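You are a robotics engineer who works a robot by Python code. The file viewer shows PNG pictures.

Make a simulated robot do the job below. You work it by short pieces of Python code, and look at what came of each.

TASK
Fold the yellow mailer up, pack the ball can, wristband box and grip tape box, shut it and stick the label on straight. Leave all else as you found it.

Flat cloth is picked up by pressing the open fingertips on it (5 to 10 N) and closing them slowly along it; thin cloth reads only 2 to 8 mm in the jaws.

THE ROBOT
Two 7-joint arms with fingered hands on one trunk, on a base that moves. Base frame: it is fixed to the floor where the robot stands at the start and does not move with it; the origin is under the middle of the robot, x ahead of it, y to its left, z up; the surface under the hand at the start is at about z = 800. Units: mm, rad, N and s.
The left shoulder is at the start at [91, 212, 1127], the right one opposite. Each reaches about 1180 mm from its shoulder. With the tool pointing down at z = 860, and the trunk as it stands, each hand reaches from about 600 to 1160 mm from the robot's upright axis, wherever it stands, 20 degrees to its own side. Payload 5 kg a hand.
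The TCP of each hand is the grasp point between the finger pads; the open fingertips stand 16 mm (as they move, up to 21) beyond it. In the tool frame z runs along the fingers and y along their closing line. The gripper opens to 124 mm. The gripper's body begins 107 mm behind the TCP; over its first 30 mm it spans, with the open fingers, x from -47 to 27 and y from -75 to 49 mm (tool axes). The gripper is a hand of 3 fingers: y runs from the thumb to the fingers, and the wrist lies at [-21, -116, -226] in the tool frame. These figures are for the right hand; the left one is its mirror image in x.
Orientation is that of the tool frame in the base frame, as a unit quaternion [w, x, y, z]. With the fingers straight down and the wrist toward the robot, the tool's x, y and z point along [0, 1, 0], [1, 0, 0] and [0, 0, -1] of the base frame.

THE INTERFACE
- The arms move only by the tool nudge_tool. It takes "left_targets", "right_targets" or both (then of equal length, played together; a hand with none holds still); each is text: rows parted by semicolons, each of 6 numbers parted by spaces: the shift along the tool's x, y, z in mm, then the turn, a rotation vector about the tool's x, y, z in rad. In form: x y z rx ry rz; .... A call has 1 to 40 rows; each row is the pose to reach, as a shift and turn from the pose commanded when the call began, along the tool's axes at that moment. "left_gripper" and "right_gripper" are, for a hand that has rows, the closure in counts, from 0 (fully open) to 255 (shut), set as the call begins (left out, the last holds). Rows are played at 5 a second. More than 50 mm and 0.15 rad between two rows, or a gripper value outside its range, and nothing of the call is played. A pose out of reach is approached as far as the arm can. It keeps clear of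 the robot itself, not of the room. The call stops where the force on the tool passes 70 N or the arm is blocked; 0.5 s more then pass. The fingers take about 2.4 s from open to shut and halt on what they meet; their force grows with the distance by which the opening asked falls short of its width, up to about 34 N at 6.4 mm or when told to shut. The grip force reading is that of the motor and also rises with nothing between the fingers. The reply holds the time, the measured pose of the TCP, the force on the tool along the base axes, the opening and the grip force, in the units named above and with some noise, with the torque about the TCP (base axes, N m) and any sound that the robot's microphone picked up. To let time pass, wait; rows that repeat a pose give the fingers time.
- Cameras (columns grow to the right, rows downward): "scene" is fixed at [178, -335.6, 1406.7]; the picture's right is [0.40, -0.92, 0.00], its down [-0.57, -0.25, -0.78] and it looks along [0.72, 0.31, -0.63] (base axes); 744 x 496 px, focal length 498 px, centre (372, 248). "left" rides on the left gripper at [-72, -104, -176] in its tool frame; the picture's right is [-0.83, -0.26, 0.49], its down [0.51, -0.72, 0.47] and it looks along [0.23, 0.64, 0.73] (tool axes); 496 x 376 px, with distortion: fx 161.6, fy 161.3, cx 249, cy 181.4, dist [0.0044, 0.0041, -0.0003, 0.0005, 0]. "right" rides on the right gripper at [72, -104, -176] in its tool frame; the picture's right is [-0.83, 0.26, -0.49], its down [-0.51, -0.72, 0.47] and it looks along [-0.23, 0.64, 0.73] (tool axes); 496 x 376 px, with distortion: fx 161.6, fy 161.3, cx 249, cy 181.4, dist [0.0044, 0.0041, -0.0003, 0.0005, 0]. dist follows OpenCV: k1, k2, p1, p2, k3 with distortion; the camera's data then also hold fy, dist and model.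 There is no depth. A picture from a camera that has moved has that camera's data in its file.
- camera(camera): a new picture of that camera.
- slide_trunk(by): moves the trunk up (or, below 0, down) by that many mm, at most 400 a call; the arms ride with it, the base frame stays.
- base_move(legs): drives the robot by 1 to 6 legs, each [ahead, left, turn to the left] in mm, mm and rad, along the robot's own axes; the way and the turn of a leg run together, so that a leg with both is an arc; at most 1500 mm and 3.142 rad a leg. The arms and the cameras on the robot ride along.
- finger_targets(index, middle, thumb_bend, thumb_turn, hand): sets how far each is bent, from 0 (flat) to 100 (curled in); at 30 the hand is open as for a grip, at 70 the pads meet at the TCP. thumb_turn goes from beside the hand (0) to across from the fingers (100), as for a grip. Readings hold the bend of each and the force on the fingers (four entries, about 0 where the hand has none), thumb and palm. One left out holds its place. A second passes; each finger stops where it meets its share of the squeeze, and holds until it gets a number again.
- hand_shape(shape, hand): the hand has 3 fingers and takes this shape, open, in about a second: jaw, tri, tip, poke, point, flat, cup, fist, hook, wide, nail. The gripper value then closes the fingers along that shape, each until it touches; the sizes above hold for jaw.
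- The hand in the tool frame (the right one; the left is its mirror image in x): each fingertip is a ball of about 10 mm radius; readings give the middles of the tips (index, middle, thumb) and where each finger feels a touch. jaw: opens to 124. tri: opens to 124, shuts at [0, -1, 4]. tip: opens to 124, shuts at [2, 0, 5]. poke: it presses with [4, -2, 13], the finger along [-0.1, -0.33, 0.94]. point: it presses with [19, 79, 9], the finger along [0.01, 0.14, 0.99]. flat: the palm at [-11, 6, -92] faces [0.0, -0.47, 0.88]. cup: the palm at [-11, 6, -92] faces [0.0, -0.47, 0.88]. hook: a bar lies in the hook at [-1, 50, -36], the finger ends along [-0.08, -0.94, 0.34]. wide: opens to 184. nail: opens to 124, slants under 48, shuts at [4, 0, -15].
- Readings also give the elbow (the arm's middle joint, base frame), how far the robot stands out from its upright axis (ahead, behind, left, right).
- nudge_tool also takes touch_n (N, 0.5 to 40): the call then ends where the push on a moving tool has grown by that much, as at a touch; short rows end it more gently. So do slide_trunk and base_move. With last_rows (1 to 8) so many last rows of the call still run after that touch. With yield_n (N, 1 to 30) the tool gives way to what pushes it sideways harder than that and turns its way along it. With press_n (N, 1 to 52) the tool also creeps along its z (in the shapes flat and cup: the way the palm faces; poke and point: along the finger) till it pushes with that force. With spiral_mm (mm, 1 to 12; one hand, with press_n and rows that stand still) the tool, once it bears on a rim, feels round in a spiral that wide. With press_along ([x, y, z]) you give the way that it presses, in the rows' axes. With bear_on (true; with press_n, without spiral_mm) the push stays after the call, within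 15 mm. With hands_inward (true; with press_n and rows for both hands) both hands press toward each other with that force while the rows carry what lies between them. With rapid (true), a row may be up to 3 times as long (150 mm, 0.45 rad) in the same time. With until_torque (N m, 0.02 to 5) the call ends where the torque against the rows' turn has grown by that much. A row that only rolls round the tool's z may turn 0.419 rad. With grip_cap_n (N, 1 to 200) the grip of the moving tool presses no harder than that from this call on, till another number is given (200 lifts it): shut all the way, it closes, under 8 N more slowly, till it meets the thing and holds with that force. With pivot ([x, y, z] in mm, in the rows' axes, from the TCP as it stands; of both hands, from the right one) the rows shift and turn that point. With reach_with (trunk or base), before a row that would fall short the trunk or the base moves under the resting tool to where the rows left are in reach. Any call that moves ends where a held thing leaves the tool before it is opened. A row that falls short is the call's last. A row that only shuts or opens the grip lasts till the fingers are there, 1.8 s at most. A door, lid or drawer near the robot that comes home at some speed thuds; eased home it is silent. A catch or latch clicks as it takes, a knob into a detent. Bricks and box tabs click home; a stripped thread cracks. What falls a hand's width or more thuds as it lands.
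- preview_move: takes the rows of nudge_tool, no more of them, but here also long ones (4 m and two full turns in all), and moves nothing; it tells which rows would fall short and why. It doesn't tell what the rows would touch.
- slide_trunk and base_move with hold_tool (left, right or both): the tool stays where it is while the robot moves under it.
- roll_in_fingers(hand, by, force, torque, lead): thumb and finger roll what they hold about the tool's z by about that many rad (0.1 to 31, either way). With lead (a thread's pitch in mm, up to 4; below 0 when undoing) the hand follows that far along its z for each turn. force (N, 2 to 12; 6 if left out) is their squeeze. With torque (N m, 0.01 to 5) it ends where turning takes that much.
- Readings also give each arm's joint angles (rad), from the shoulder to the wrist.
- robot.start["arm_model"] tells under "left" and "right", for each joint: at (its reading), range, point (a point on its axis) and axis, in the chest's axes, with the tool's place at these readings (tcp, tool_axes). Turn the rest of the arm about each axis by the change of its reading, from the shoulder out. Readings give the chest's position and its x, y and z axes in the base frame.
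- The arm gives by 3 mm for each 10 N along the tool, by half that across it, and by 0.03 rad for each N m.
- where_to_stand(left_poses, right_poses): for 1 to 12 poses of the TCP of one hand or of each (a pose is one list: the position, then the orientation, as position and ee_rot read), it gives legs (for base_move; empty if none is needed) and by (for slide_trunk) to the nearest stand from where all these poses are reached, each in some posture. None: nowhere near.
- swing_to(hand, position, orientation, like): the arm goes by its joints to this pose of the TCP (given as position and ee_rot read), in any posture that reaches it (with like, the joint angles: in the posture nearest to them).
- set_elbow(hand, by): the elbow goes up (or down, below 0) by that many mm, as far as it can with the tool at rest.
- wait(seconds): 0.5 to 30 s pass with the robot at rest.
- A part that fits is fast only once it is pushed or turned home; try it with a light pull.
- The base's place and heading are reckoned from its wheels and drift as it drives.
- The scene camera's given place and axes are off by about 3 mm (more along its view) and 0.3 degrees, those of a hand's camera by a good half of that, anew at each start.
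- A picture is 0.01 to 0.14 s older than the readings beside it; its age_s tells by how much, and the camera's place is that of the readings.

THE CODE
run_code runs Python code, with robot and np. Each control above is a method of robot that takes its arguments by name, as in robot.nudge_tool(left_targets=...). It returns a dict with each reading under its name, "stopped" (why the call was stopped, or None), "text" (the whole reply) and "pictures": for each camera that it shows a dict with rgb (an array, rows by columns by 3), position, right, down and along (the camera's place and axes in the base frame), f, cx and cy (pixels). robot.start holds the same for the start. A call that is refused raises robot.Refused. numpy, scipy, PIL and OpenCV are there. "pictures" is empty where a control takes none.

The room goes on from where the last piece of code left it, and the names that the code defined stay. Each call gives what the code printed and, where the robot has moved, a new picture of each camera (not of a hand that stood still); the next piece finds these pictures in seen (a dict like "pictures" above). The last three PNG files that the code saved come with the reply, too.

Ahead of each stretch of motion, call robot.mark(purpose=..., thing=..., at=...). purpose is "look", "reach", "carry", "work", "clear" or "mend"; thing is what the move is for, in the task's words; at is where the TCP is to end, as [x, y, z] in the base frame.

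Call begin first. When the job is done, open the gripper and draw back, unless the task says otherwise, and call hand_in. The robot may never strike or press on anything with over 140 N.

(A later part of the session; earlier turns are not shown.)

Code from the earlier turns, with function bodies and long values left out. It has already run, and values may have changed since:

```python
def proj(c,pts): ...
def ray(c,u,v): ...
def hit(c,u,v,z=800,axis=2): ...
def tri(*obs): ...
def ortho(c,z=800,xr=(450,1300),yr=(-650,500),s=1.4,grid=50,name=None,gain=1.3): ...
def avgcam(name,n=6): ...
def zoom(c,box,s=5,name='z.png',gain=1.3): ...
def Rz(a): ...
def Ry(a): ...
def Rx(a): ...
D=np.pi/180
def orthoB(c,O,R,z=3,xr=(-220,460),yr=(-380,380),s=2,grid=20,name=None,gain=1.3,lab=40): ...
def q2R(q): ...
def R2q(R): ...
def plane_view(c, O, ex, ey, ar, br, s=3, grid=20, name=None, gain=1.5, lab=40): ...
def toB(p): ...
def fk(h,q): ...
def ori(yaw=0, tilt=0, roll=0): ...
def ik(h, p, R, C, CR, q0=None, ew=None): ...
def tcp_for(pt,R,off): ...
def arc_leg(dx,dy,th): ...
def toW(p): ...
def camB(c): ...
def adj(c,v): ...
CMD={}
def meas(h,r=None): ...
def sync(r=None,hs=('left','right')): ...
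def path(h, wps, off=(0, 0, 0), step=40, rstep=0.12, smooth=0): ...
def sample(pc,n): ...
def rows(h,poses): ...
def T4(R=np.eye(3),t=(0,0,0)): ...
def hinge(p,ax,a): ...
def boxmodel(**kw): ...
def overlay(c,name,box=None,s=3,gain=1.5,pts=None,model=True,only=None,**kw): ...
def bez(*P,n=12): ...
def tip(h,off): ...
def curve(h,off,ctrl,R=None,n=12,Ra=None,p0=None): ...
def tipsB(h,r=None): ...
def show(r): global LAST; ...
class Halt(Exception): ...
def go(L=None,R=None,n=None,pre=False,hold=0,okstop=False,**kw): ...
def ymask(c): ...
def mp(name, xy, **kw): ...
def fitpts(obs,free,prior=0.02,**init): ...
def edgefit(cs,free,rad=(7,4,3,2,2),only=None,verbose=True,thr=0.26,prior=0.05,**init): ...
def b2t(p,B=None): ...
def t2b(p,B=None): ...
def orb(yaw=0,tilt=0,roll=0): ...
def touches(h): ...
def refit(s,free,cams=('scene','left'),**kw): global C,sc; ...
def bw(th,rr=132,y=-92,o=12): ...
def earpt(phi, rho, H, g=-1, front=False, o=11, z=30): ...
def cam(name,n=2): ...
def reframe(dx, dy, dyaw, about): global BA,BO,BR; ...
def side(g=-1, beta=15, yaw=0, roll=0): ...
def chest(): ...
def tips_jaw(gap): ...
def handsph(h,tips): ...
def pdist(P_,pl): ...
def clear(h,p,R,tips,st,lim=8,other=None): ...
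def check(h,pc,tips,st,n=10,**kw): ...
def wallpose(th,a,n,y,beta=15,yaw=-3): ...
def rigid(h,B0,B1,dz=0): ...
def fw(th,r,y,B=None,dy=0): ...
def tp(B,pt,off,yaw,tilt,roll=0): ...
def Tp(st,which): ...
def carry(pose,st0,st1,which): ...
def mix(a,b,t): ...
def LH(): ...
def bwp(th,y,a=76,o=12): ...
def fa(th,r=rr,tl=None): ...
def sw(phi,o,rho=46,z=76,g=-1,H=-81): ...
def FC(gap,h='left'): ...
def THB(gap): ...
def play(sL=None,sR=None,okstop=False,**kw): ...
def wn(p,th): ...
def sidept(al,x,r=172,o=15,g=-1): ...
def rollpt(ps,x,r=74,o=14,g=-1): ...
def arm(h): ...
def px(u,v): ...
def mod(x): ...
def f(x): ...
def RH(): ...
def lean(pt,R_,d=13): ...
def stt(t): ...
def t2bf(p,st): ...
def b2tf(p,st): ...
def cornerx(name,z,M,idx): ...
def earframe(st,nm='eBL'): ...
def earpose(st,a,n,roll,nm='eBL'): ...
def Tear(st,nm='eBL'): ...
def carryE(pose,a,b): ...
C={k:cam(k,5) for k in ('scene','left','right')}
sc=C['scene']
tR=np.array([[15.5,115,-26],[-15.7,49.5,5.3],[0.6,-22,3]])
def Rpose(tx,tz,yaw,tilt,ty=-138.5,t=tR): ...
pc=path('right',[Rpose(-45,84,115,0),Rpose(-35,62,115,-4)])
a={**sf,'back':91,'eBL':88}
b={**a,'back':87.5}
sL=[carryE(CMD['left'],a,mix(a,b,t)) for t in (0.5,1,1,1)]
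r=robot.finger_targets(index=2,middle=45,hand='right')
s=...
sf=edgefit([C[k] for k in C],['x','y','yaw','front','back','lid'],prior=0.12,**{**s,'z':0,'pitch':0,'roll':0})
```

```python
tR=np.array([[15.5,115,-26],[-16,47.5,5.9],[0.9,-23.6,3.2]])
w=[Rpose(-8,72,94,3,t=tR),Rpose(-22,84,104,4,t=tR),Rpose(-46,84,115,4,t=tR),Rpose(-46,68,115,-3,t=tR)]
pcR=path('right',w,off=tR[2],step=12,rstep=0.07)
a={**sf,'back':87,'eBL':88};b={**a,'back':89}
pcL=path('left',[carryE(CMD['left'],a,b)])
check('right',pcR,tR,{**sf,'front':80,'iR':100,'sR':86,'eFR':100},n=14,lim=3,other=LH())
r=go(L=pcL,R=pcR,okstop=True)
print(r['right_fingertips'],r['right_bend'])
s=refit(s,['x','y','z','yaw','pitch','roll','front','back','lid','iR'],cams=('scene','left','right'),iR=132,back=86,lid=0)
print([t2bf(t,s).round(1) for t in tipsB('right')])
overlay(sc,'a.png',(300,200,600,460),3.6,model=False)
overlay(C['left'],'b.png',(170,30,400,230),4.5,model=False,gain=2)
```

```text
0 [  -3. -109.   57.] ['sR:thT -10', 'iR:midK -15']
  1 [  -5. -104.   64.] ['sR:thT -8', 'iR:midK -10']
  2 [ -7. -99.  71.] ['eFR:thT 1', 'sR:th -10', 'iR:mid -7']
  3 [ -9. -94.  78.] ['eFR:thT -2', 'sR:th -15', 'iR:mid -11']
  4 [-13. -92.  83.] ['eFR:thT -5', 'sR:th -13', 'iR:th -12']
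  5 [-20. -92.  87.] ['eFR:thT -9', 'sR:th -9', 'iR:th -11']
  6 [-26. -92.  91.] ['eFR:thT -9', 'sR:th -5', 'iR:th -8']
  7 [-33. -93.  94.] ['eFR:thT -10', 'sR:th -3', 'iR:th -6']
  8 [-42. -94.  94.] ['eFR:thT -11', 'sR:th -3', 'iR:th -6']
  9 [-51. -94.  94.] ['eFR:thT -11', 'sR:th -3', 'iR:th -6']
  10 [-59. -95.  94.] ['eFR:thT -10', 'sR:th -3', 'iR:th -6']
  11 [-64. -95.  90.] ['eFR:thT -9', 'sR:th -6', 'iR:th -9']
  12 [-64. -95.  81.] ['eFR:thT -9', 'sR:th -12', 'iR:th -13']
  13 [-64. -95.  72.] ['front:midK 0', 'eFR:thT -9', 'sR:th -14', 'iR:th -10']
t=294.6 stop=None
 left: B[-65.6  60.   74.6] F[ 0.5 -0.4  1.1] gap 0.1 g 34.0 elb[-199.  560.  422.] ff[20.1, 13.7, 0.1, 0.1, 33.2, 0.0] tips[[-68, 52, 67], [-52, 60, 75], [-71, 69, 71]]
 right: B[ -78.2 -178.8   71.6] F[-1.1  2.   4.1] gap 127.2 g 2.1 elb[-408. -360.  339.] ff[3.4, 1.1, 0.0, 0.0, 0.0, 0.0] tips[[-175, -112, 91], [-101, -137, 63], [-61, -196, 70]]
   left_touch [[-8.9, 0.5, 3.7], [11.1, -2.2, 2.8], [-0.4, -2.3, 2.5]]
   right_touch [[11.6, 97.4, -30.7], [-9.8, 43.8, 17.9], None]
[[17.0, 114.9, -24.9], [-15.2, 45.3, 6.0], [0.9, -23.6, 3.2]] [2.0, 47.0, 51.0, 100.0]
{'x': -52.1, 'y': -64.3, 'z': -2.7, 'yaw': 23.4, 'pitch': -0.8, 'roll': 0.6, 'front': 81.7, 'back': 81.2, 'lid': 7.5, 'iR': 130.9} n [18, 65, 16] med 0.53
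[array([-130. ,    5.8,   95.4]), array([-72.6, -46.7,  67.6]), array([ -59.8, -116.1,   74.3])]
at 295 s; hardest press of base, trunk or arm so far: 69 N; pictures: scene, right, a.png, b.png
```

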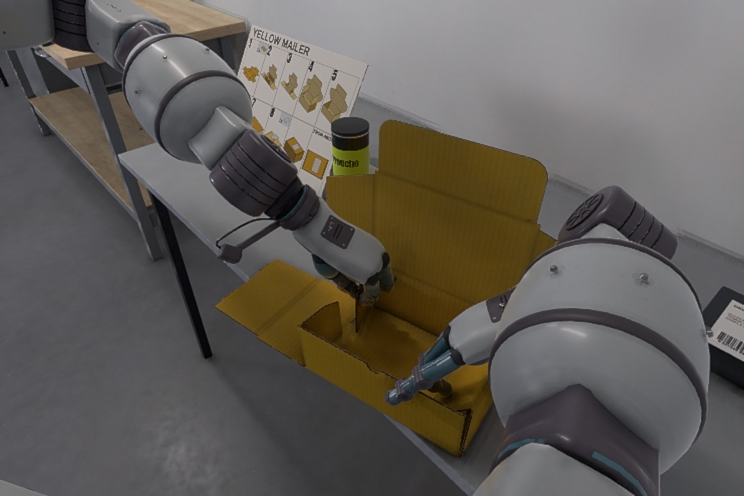

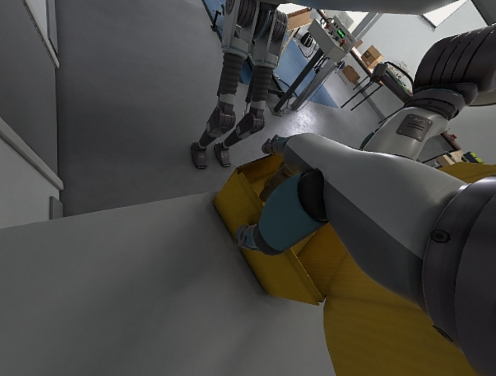

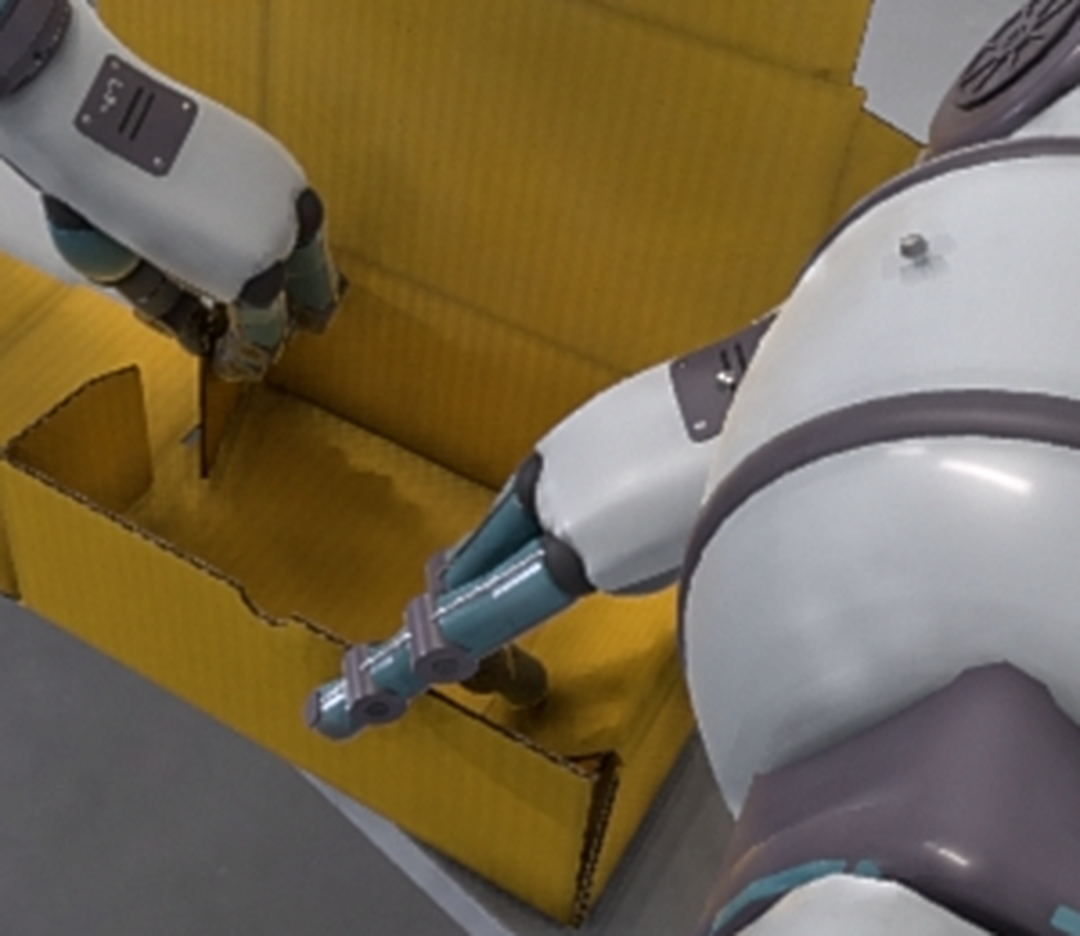

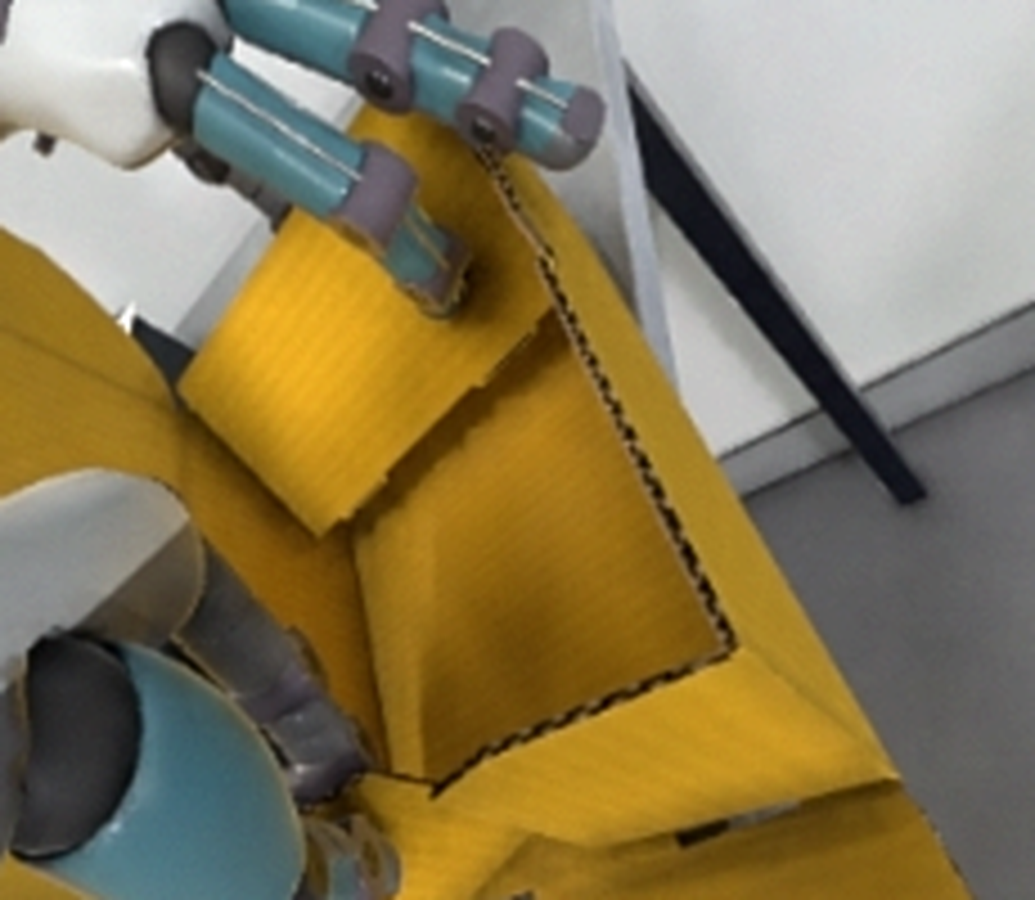

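```python
M=boxmodel(**s)
obs=[('front',(-180,126),(302,325)),]
p1=hit(sc,302.5,326,100);p2=hit(sc,467,416,100);p3=hit(sc,460,456,1)
print(p1,p2,p3)
yaw=np.degrees(np.arctan2(-(p1-p2)[0],(p1-p2)[1]));c_=p3-Rz(yaw*D)@np.array([-82,-128,0]);print(yaw,c_)
s=edgefit([C[k] for k in C],['x','y','z','yaw','pitch','roll','front','back','lid','iR','eBL','eFL'],rad=(10,7,4,3,2,2),prior=0.1,**{**s,'x':c_[0],'y':c_[1],'yaw':yaw,'z':0,'pitch':0,'roll':0,'front':85,'back':88,'lid':0,'eBL':110})
print([t2bf(t,s).round(1) for t in tipsB('right')],[t2bf(t,s).round(1) for t in touches('right') if t])
overlay(sc,'a.png',(200,100,600,480),2.8,**s)
overlay(C['right'],'c.png',(150,100,400,340),4,**s)
overlay(C['left'],'b.png',(170,30,400,260),4.2,**s)
```

```text
[-186.86979514   44.04602165  100.        ] [-129.09743819 -196.37177539  100.        ] [-122.64087208 -194.16066929    1.        ]
13.51197581842776 [-72.81756241 -50.54438256   1.        ]
{'x': -75.4, 'y': -53.4, 'z': -0.2, 'yaw': 13.6, 'pitch': -1.3, 'roll': -0.0, 'front': 84.9, 'back': 84.9, 'lid': 2.0, 'iR': 127.1, 'eBL': 108.2, 'eFL': 92.9} n [88, 126, 132] med 0.49
[array([-108.1,  -33.7,   93.6]), array([-42.8, -75.3,  64.6]), array([ -18.4, -141.5,   70.2])] [array([-93.7, -45.3, 100.4]), array([-46.5, -79.6,  53.3])]
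at 295 s; hardest press of base, trunk or arm so far: 69 N; pictures: a.png, c.png, b.png
```

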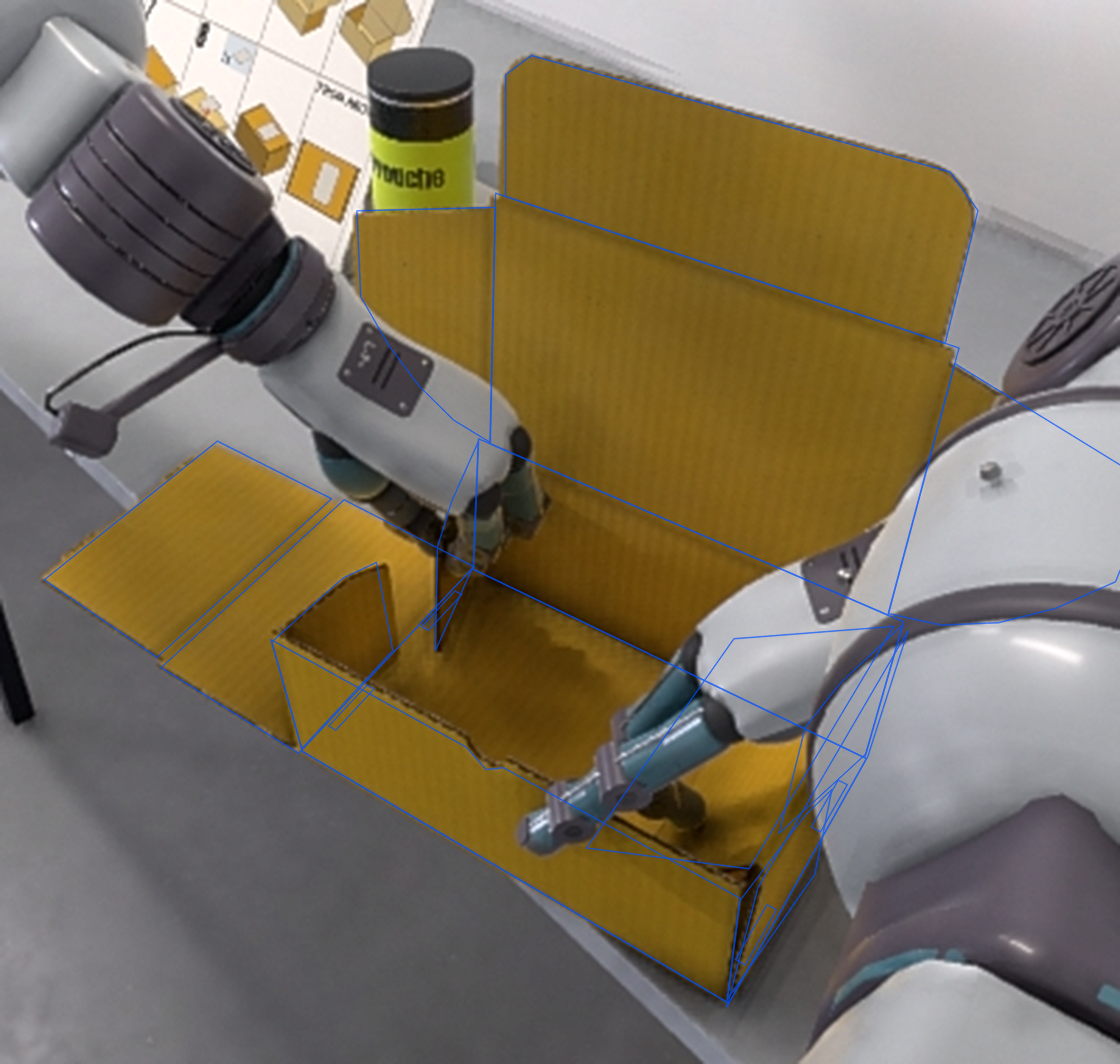

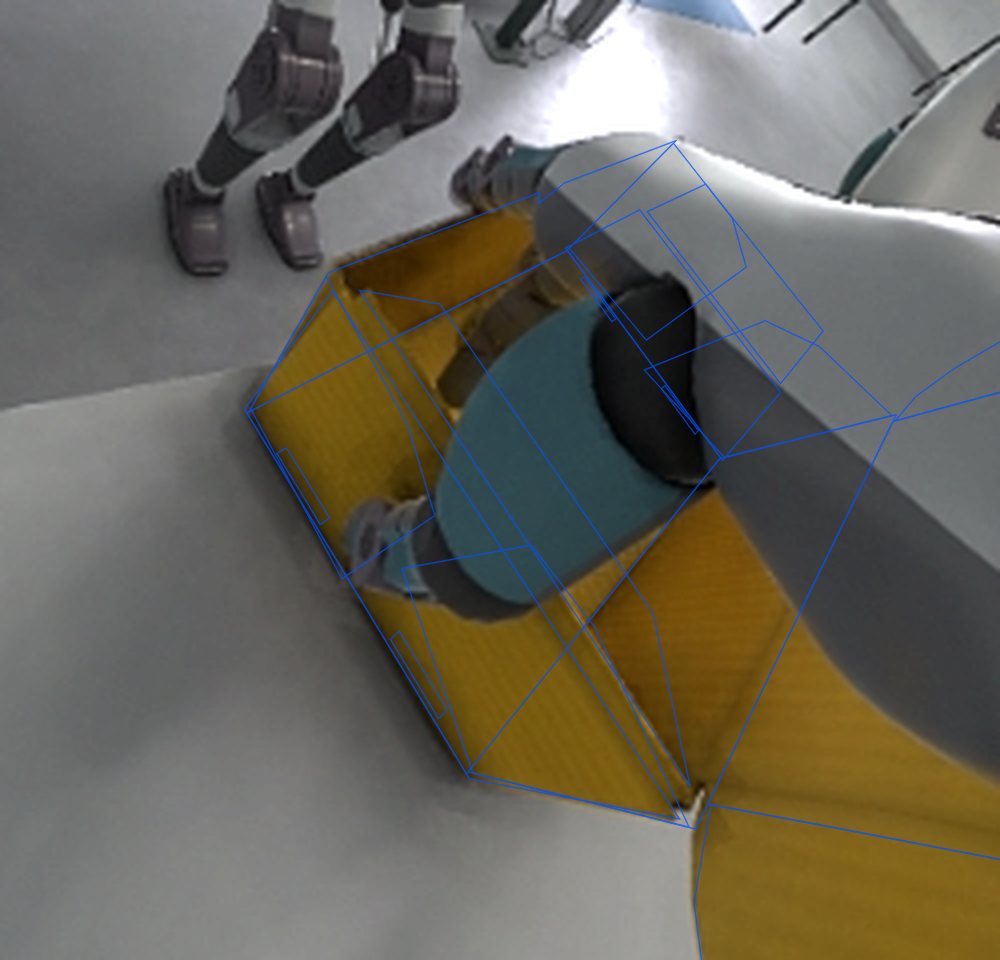

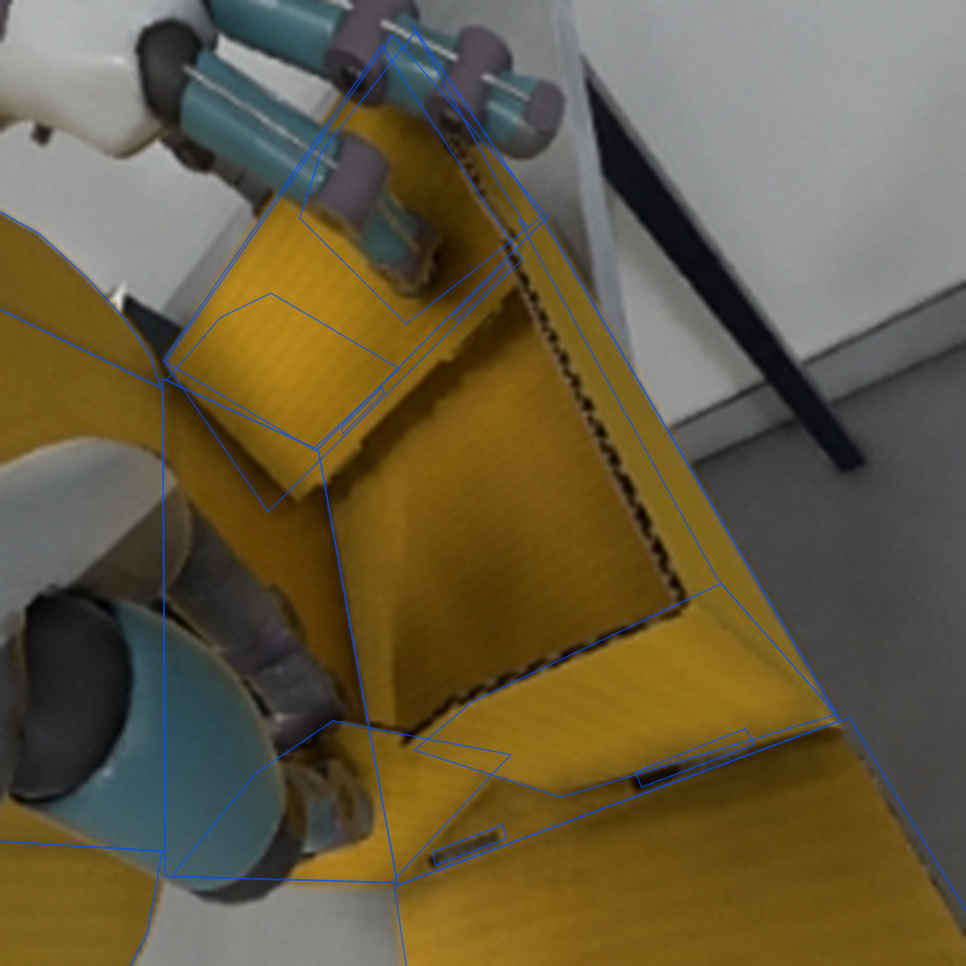

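```python
s=edgefit([C[k] for k in C],['x','y','z','yaw','pitch','roll','front','back','lid','iR','eBL','eFL'],prior=0.1,**{**s,'front':89,'back':88,'lid':-1,'iR':137})
BX=dict(x=s['x']-1,y=s['y'],yaw=s['yaw'])
robot.mark(purpose='work',thing='right inner wall of the mailer',at=toW(CMD['right'][0]).tolist())
r=robot.finger_targets(middle=60,hand='right');show(r)
print(r['right_fingertips'],r['right_bend'])
s=refit(s,['x','y','z','yaw','pitch','roll','front','back','lid','iR'],cams=('scene','left','right'),iR=152)
print([t2bf(t,s).round(1) for t in tipsB('right')])
overlay(sc,'a.png',(300,200,600,480),3.4,model=False)
overlay(C['left'],'b.png',(170,30,400,260),4.2,model=False,gain=2)
```

```text
{'x': -75.7, 'y': -53.6, 'z': 0.1, 'yaw': 13.5, 'pitch': -1.1, 'roll': -0.1, 'front': 89.2, 'back': 84.8, 'lid': 2.3, 'iR': 135.5, 'eBL': 108.0, 'eFL': 93.5} n [72, 128, 132] med 0.5
t=296.7 stop=None
 left: B[-65.4  60.1  74.6] F[-1.6 -0.2  2. ] gap 0.1 g 34.1 elb[-199.  560.  422.] ff[22.3, 6.9, 0.1, 0.0, 29.6, 0.0] tips[[-68, 52, 67], [-48, 62, 76], [-71, 69, 71]]
 right: B[ -77.2 -180.2   71.1] F[-0.3  1.6  0.4] gap 128.2 g 1.7 elb[-408. -360.  339.] ff[0.0, 1.5, 0.1, 0.1, 0.6, 0.0] tips[[-172, -112, 91], [-89, -148, 63], [-59, -197, 69]]
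   left_mean force [-0.77, -0.28, 1.54]
   left_touch [[-8.8, 0.4, 4.1], [15.1, -1.9, 3.7], [-0.9, -2.7, 2.5]]
   right_mean force [-0.04, 1.33, 0.37]
   right_touch [None, [-10.3, 27.8, 17.2], [-5.3, -16.2, 3.4]]
[[15.1, 115.2, -26.0], [-15.7, 30.9, 6.0], [0.0, -24.8, 3.5]] [3.0, 56.0, 48.0, 100.0]
{'x': -69.0, 'y': -56.4, 'z': 0.1, 'yaw': 15.7, 'pitch': -1.2, 'roll': -0.2, 'front': 86.1, 'back': 84.2, 'lid': 2.8, 'iR': 151.3} n [128, 124, 89] med 0.49
[array([-112.6,  -25.4,   93.2]), array([-42.5, -82.9,  64. ]), array([ -27.1, -138.5,   68.9])]
at 297 s; hardest press of base, trunk or arm so far: 69 N; pictures: scene, right, a.png, b.png
```

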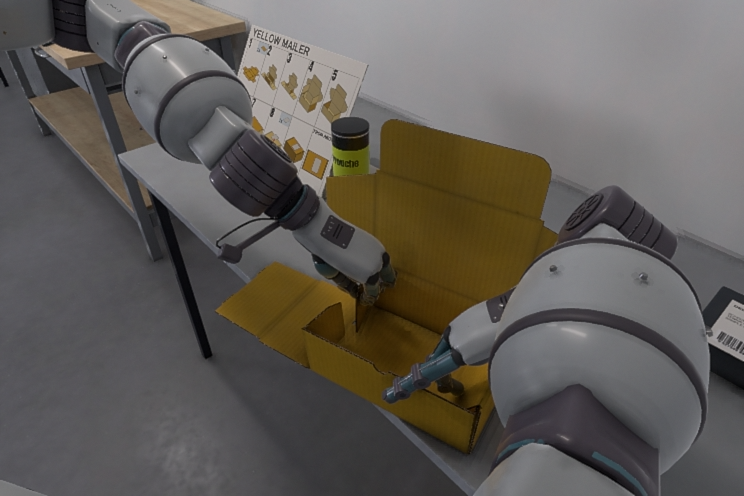

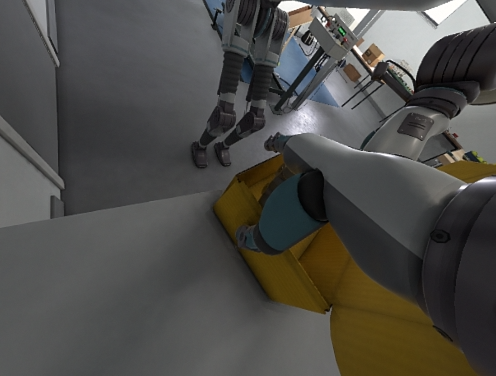

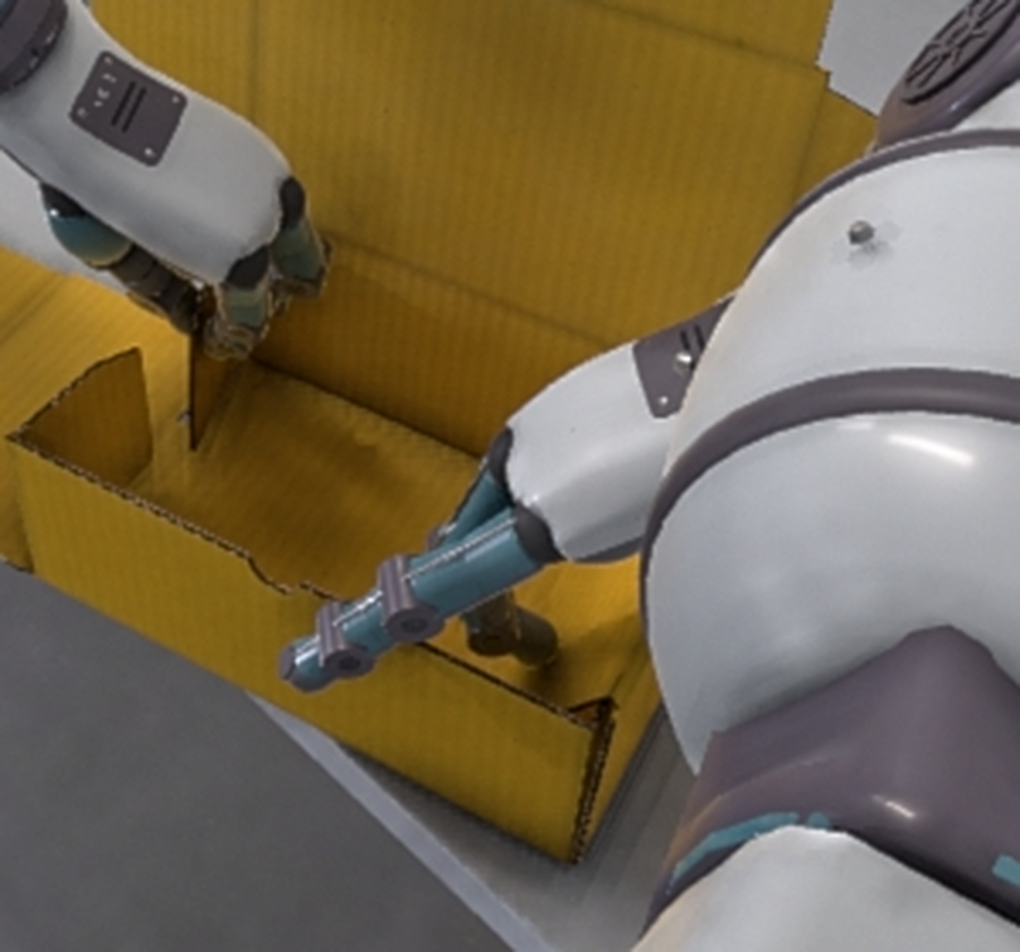

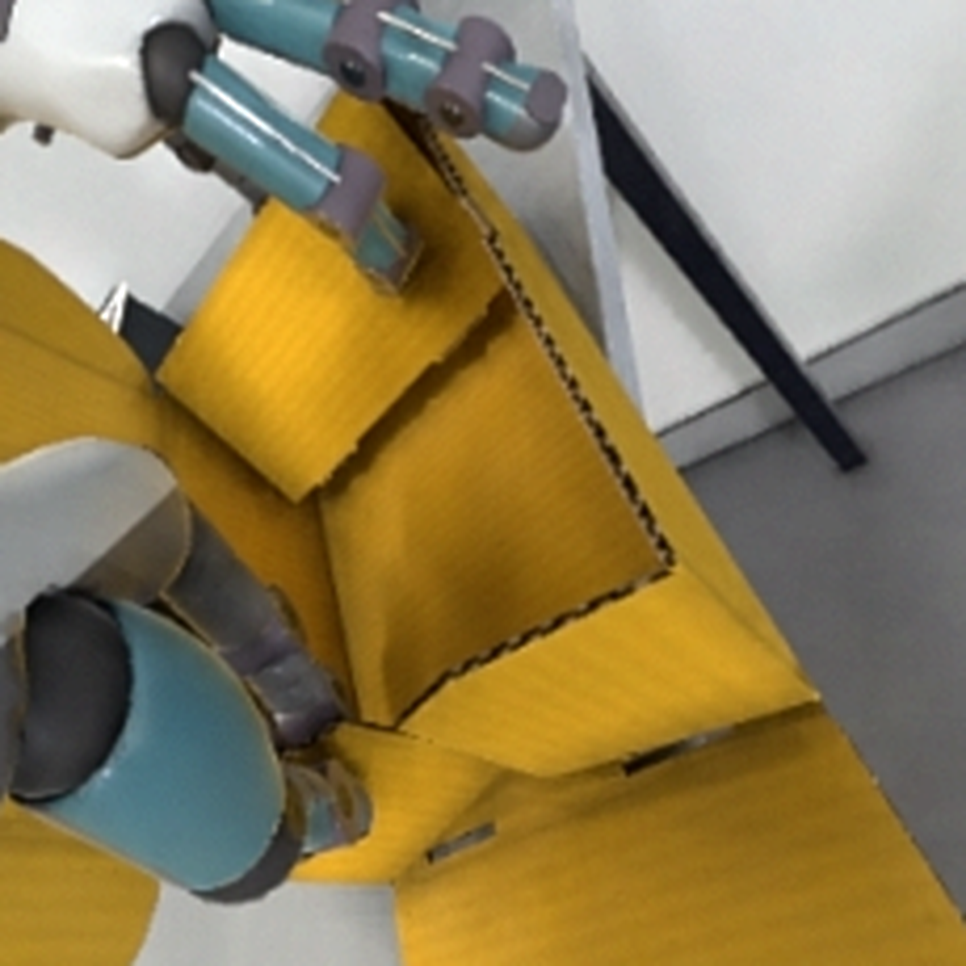

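```python
r=robot.finger_targets(index=15,middle=76,hand='right');show(r)
print(r['right_fingertips'],r['right_bend'])
s=refit(s,['x','y','z','yaw','pitch','roll','front','back','lid','iR'],cams=('scene','left','right'),iR=162,rad=(10,7,4,3,2,2))
print([t2bf(t,s).round(1) for t in tipsB('right')])
overlay(sc,'a.png',(300,200,600,480),3.4,model=False)
overlay(C['left'],'b.png',(170,30,400,260),4.2,model=False,gain=2)
```

```text
t=297.9 stop=None
 left: B[-65.3  60.   74.7] F[-0.3 -0.1  2.1] gap 0.1 g 34.2 elb[-199.  560.  422.] ff[21.7, 8.5, 0.1, 0.1, 30.3, 0.0] tips[[-67, 52, 67], [-49, 61, 76], [-71, 69, 71]]
 right: B[ -79.1 -180.7   71.3] F[-1.2 -0.7  1.2] gap 100.7 g 1.4 elb[-410. -356.  340.] ff[1.3, 1.4, 0.0, 0.0, 1.1, 0.0] tips[[-153, -127, 72], [-83, -154, 62], [-61, -198, 69]]
   left_mean force [-0.08, 0.32, 1.74]
   left_touch [[-8.1, 1.2, 4.6], [15.0, -1.0, 4.3], [-1.3, -3.2, 2.5]]
   right_mean force [-0.29, 0.68, 0.92]
   right_touch [[3.7, 68.2, -31.9], [-10.8, 18.8, 17.6], [-4.3, -15.1, 2.9]]
[[10.7, 90.3, -5.6], [-16.7, 21.1, 7.8], [0.1, -24.9, 3.7]] [19.0, 61.0, 48.0, 100.0]
{'x': -66.1, 'y': -56.0, 'z': -1.5, 'yaw': 16.1, 'pitch': -2.3, 'roll': -0.1, 'front': 83.5, 'back': 84.2, 'lid': 1.5, 'iR': 166.2} n [126, 131, 84] med 0.49
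[array([-99.7, -44.2,  77.7]), array([-40.8, -90. ,  65.4]), array([ -31.5, -137.9,   71.5])]
at 298 s; hardest press of base, trunk or arm so far: 69 N; pictures: scene, right, a.png, b.png
```

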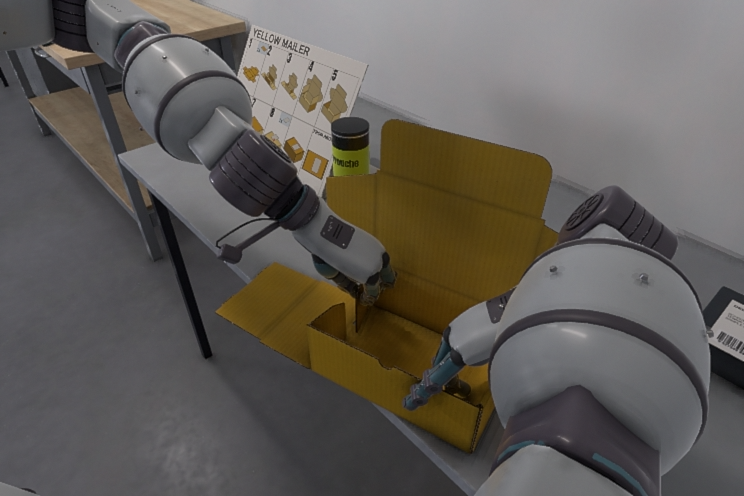

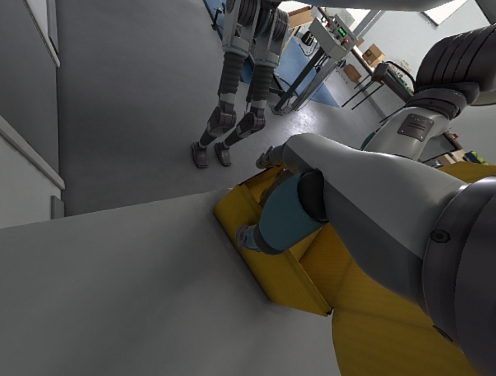

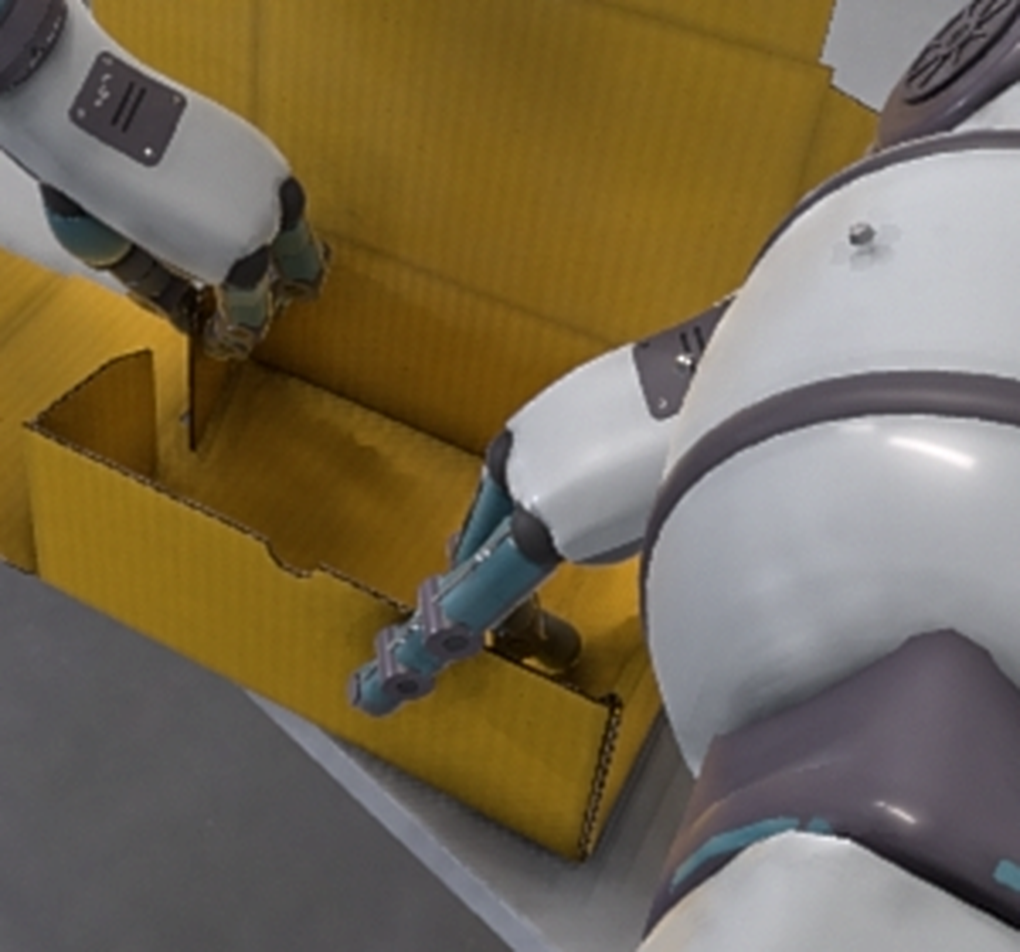

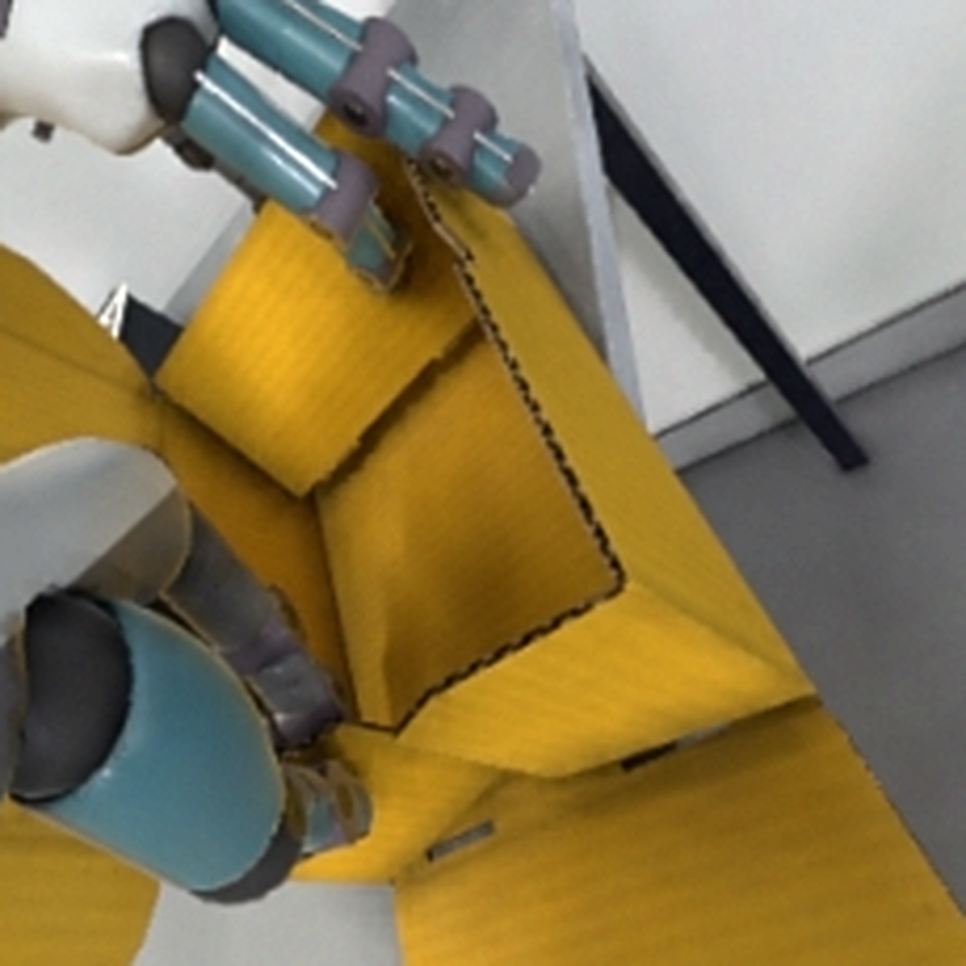

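```python
r=robot.wait(seconds=1.5);show(r)
print(r['right_fingertips'],r['right_bend'])
C={k:cam(k,2) for k in ('scene','left')};sc=C['scene']
overlay(C['left'],'b.png',(170,30,400,260),4.2,model=False,gain=2)
```

```text
t=299.4 stop=None
 left: B[-65.4  60.   74.7] F[-0.2  0.4  1.5] gap 0.1 g 33.6 elb[-199.  560.  422.] ff[21.8, 8.6, 0.1, 0.1, 30.6, 0.0] tips[[-68, 52, 67], [-49, 61, 76], [-70, 69, 71]]
 right: B[ -79.1 -180.7   71.3] F[-1.2  0.5  1.8] gap 101.3 g 1.4 elb[-410. -356.  340.] ff[1.0, 1.5, 0.1, 0.1, 1.0, 0.1] tips[[-153, -127, 72], [-83, -154, 62], [-61, -198, 69]]
   left_mean force [-0.03, 0.37, 1.67]
   left_touch [[-8.8, 0.8, 4.0], [15.6, -0.9, 3.5], [-1.6, -3.0, 2.8]]
   right_mean force [-0.7, 0.62, 1.2]
   right_touch [[3.9, 69.8, -31.8], [-10.9, 18.4, 18.5], [-5.3, -15.8, 3.7]]
[[11.1, 90.0, -5.0], [-16.7, 21.1, 7.8], [0.1, -24.9, 3.7]] [18.0, 61.0, 51.0, 100.0]
at 299 s; hardest press of base, trunk or arm so far: 69 N; pictures: scene, b.png
```

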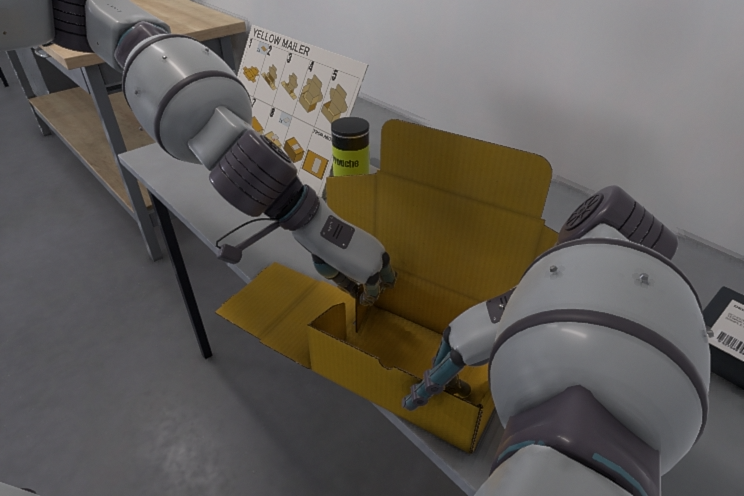

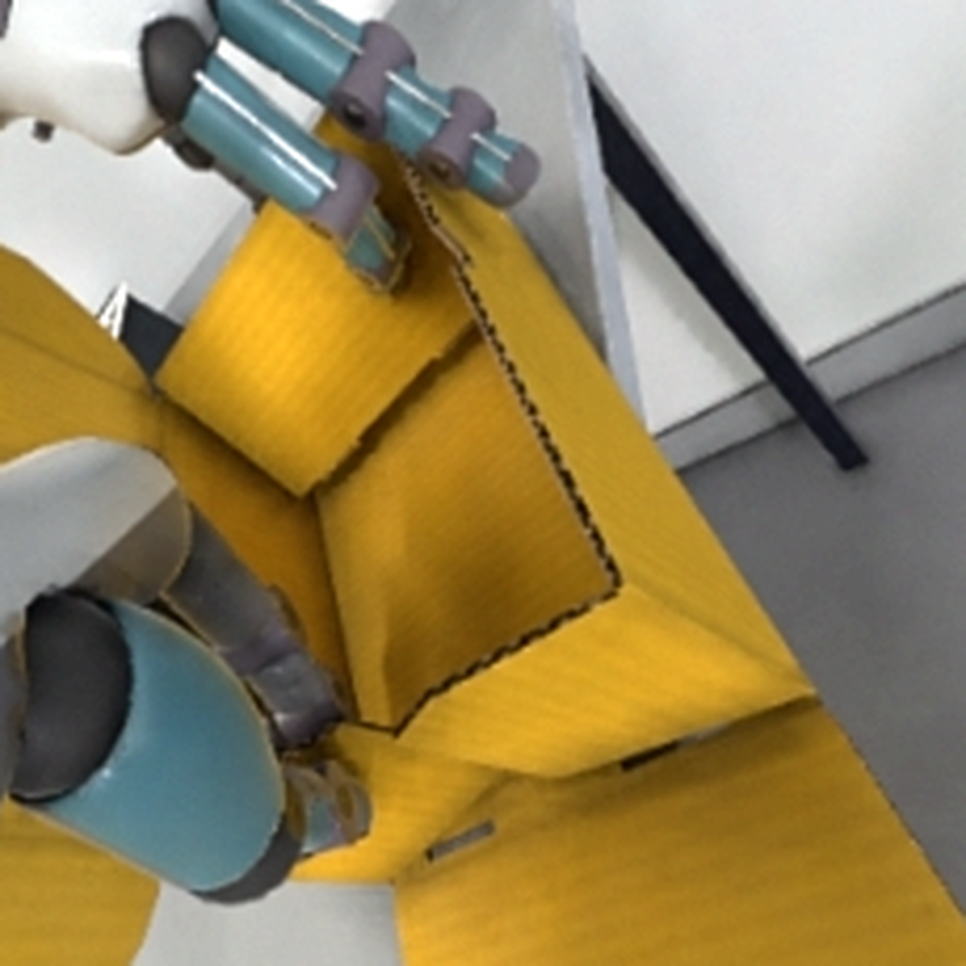

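```python
r=robot.finger_targets(middle=80,hand='right');show(r)
print(r['right_fingertips'],r['right_bend'])
s=refit(s,['x','y','z','yaw','pitch','roll','front','back','lid','iR'],cams=('scene','left','right'),iR=160,front=90,rad=(7,4,3,2,2))
print([t2bf(t,s).round(1) for t in tipsB('right')])
overlay(C['left'],'b.png',(170,30,400,260),4.2,model=False,gain=2)
```

```text
t=300.7 stop=None
 left: B[-65.3  59.8  74.7] F[-0.6  0.3  2.4] gap 0.1 g 33.7 elb[-199.  560.  422.] ff[21.7, 9.0, 0.1, 0.0, 31.2, 0.1] tips[[-68, 52, 67], [-49, 61, 76], [-70, 69, 71]]
 right: B[ -78.5 -181.    70.9] F[-1.4 -1.2 -0.8] gap 104.0 g 2.8 elb[-410. -356.  340.] ff[0.5, 1.3, 0.0, 0.0, 2.4, 0.1] tips[[-154, -126, 73], [-77, -162, 66], [-60, -196, 69]]
   left_mean force [-0.52, -0.05, 2.03]
   left_touch [[-8.7, 1.2, 3.4], [14.5, -0.6, 4.2], [-0.1, -3.1, 3.9]]
   right_mean force [-0.01, 0.08, 0.63]
   right_touch [[4.4, 70.2, -31.9], [-9.3, 6.1, 12.8], [-5.2, -16.2, 2.9]]
[[11.5, 93.0, -6.6], [-15.1, 11.7, 4.5], [-1.7, -23.6, 2.7]] [16.0, 70.0, 51.0, 100.0]
{'x': -65.3, 'y': -56.6, 'z': -1.5, 'yaw': 16.4, 'pitch': -2.3, 'roll': -0.1, 'front': 89.3, 'back': 84.6, 'lid': 0.7, 'iR': 158.5} n [124, 111, 86] med 0.51
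[array([-102. ,  -41.2,   78.3]), array([-38. , -98.2,  68.6]), array([ -31.5, -135.3,   72. ])]
at 301 s; hardest press of base, trunk or arm so far: 69 N; pictures: scene, b.png
```

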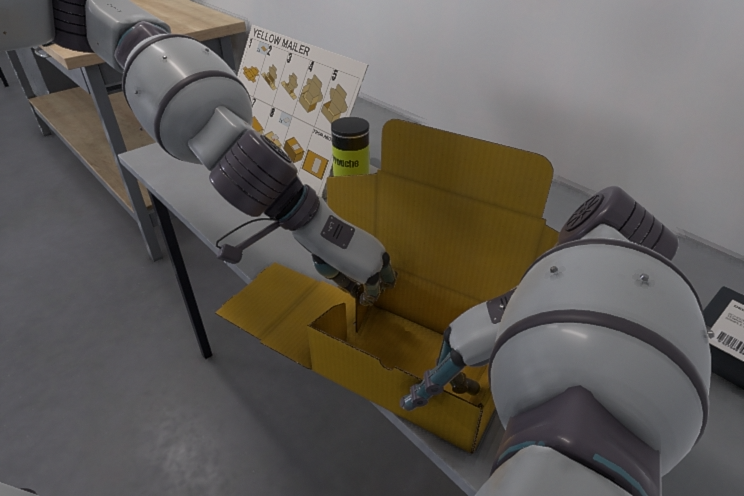

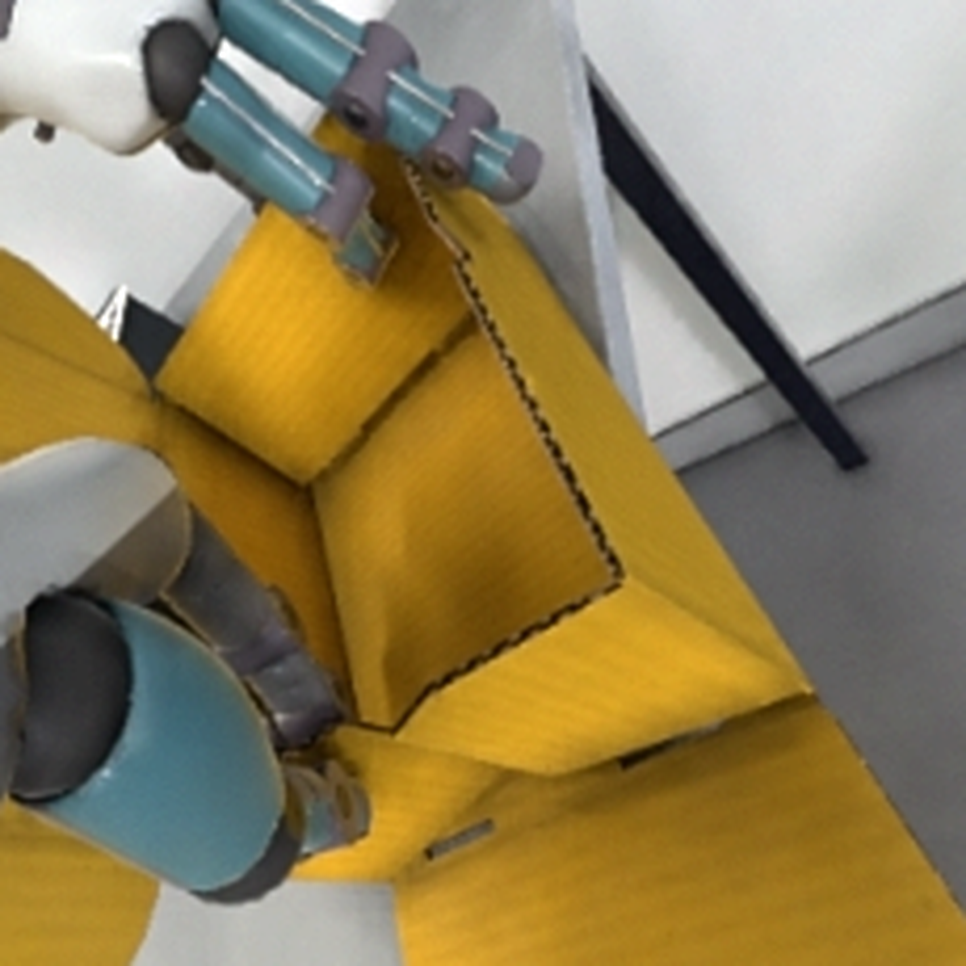

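```python
BX=dict(x=s['x']-2,y=s['y'],yaw=s['yaw'])
sync(hs=['right'])
dB=lambda *v: b2t(v)-b2t((0,0,0))
p,R_=CMD['right']
r=go(R=path('right',[(p+dB(-4,-5,-13),R_)]),n=3,okstop=True)
r=robot.finger_targets(thumb_bend=72,middle=72,hand='right');show(r)
print(r['right_fingertips'],r['right_bend'])
s=refit(s,['x','y','z','yaw','pitch','roll','front','back','lid','iR'],cams=('scene','left','right'),iR=170,front=89,rad=(9,6,4,3,2,2))
print([t2bf(t,s).round(1) for t in tipsB('right')])
overlay(C['left'],'b.png',(170,30,400,260),4.2,model=False,gain=2)
```

```text
t=301.7 stop=None
 left: B[-65.5  59.8  74.7] F[-0.1 -0.9  1.9] gap 0.1 g 34.5 elb[-199.  560.  422.] ff[21.4, 10.2, 0.1, 0.0, 31.2, 0.1] tips[[-68, 52, 67], [-49, 61, 75], [-70, 69, 71]]
 right: B[ -78.6 -184.4   59.5] F[-0.1  2.9  3.1] gap 110.4 g 2.0 elb[-413. -357.  335.] ff[0.0, 3.3, 0.1, 0.0, 0.6, 0.0] tips[[-162, -125, 67], [-76, -165, 56], [-60, -199, 58]]
   left_touch [[-8.0, 1.1, 3.3], [14.9, -0.4, 3.8], [-0.3, -3.0, 3.1]]
   right_touch [None, [-9.6, 6.9, 11.3], [-7.1, -14.5, 3.0]]
  off by right [2.3 2.5 1.6]
t=302.6 stop=None
 left: B[-65.5  59.5  74.7] F[-1.1 -0.8  1. ] gap 0.1 g 33.8 elb[-199.  560.  422.] ff[20.8, 11.0, 0.0, 0.0, 30.9, 0.1] tips[[-68, 52, 67], [-49, 60, 75], [-70, 69, 71]]
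 right: B[ -79.9 -186.3   58.9] F[0.6 2.8 0.7] gap 100.1 g 13.6 elb[-413. -357.  335.] ff[0.1, 14.0, 0.1, 0.1, 12.3, 0.1] tips[[-160, -128, 63], [-78, -171, 57], [-71, -200, 55]]
   left_mean force [-1.02, -0.56, 2.12]
   left_touch [[-7.7, 1.2, 3.7], [15.1, 0.3, 5.0], [0.4, -2.4, 2.6]]
   right_mean force [0.98, 1.73, 0.69]
   right_touch [None, [-4.5, 4.2, 11.9], [-1.0, -9.8, 4.2]]
[[11.7, 97.9, -9.4], [-12.3, 9.0, 1.5], [4.0, -15.3, 5.2]] [15.0, 71.0, 69.0, 100.0]
{'x': -67.1, 'y': -57.6, 'z': -1.2, 'yaw': 15.5, 'pitch': -2.1, 'roll': -0.0, 'front': 89.5, 'back': 84.8, 'lid': 0.7, 'iR': 171.8} n [122, 108, 87] med 0.47
[array([-105.4,  -42.8,   68.3]), array([ -38.8, -106.6,   59.6]), array([ -40.1, -136. ,   57.2])]
at 303 s; hardest press of base, trunk or arm so far: 69 N; pictures: scene, right, b.png
```

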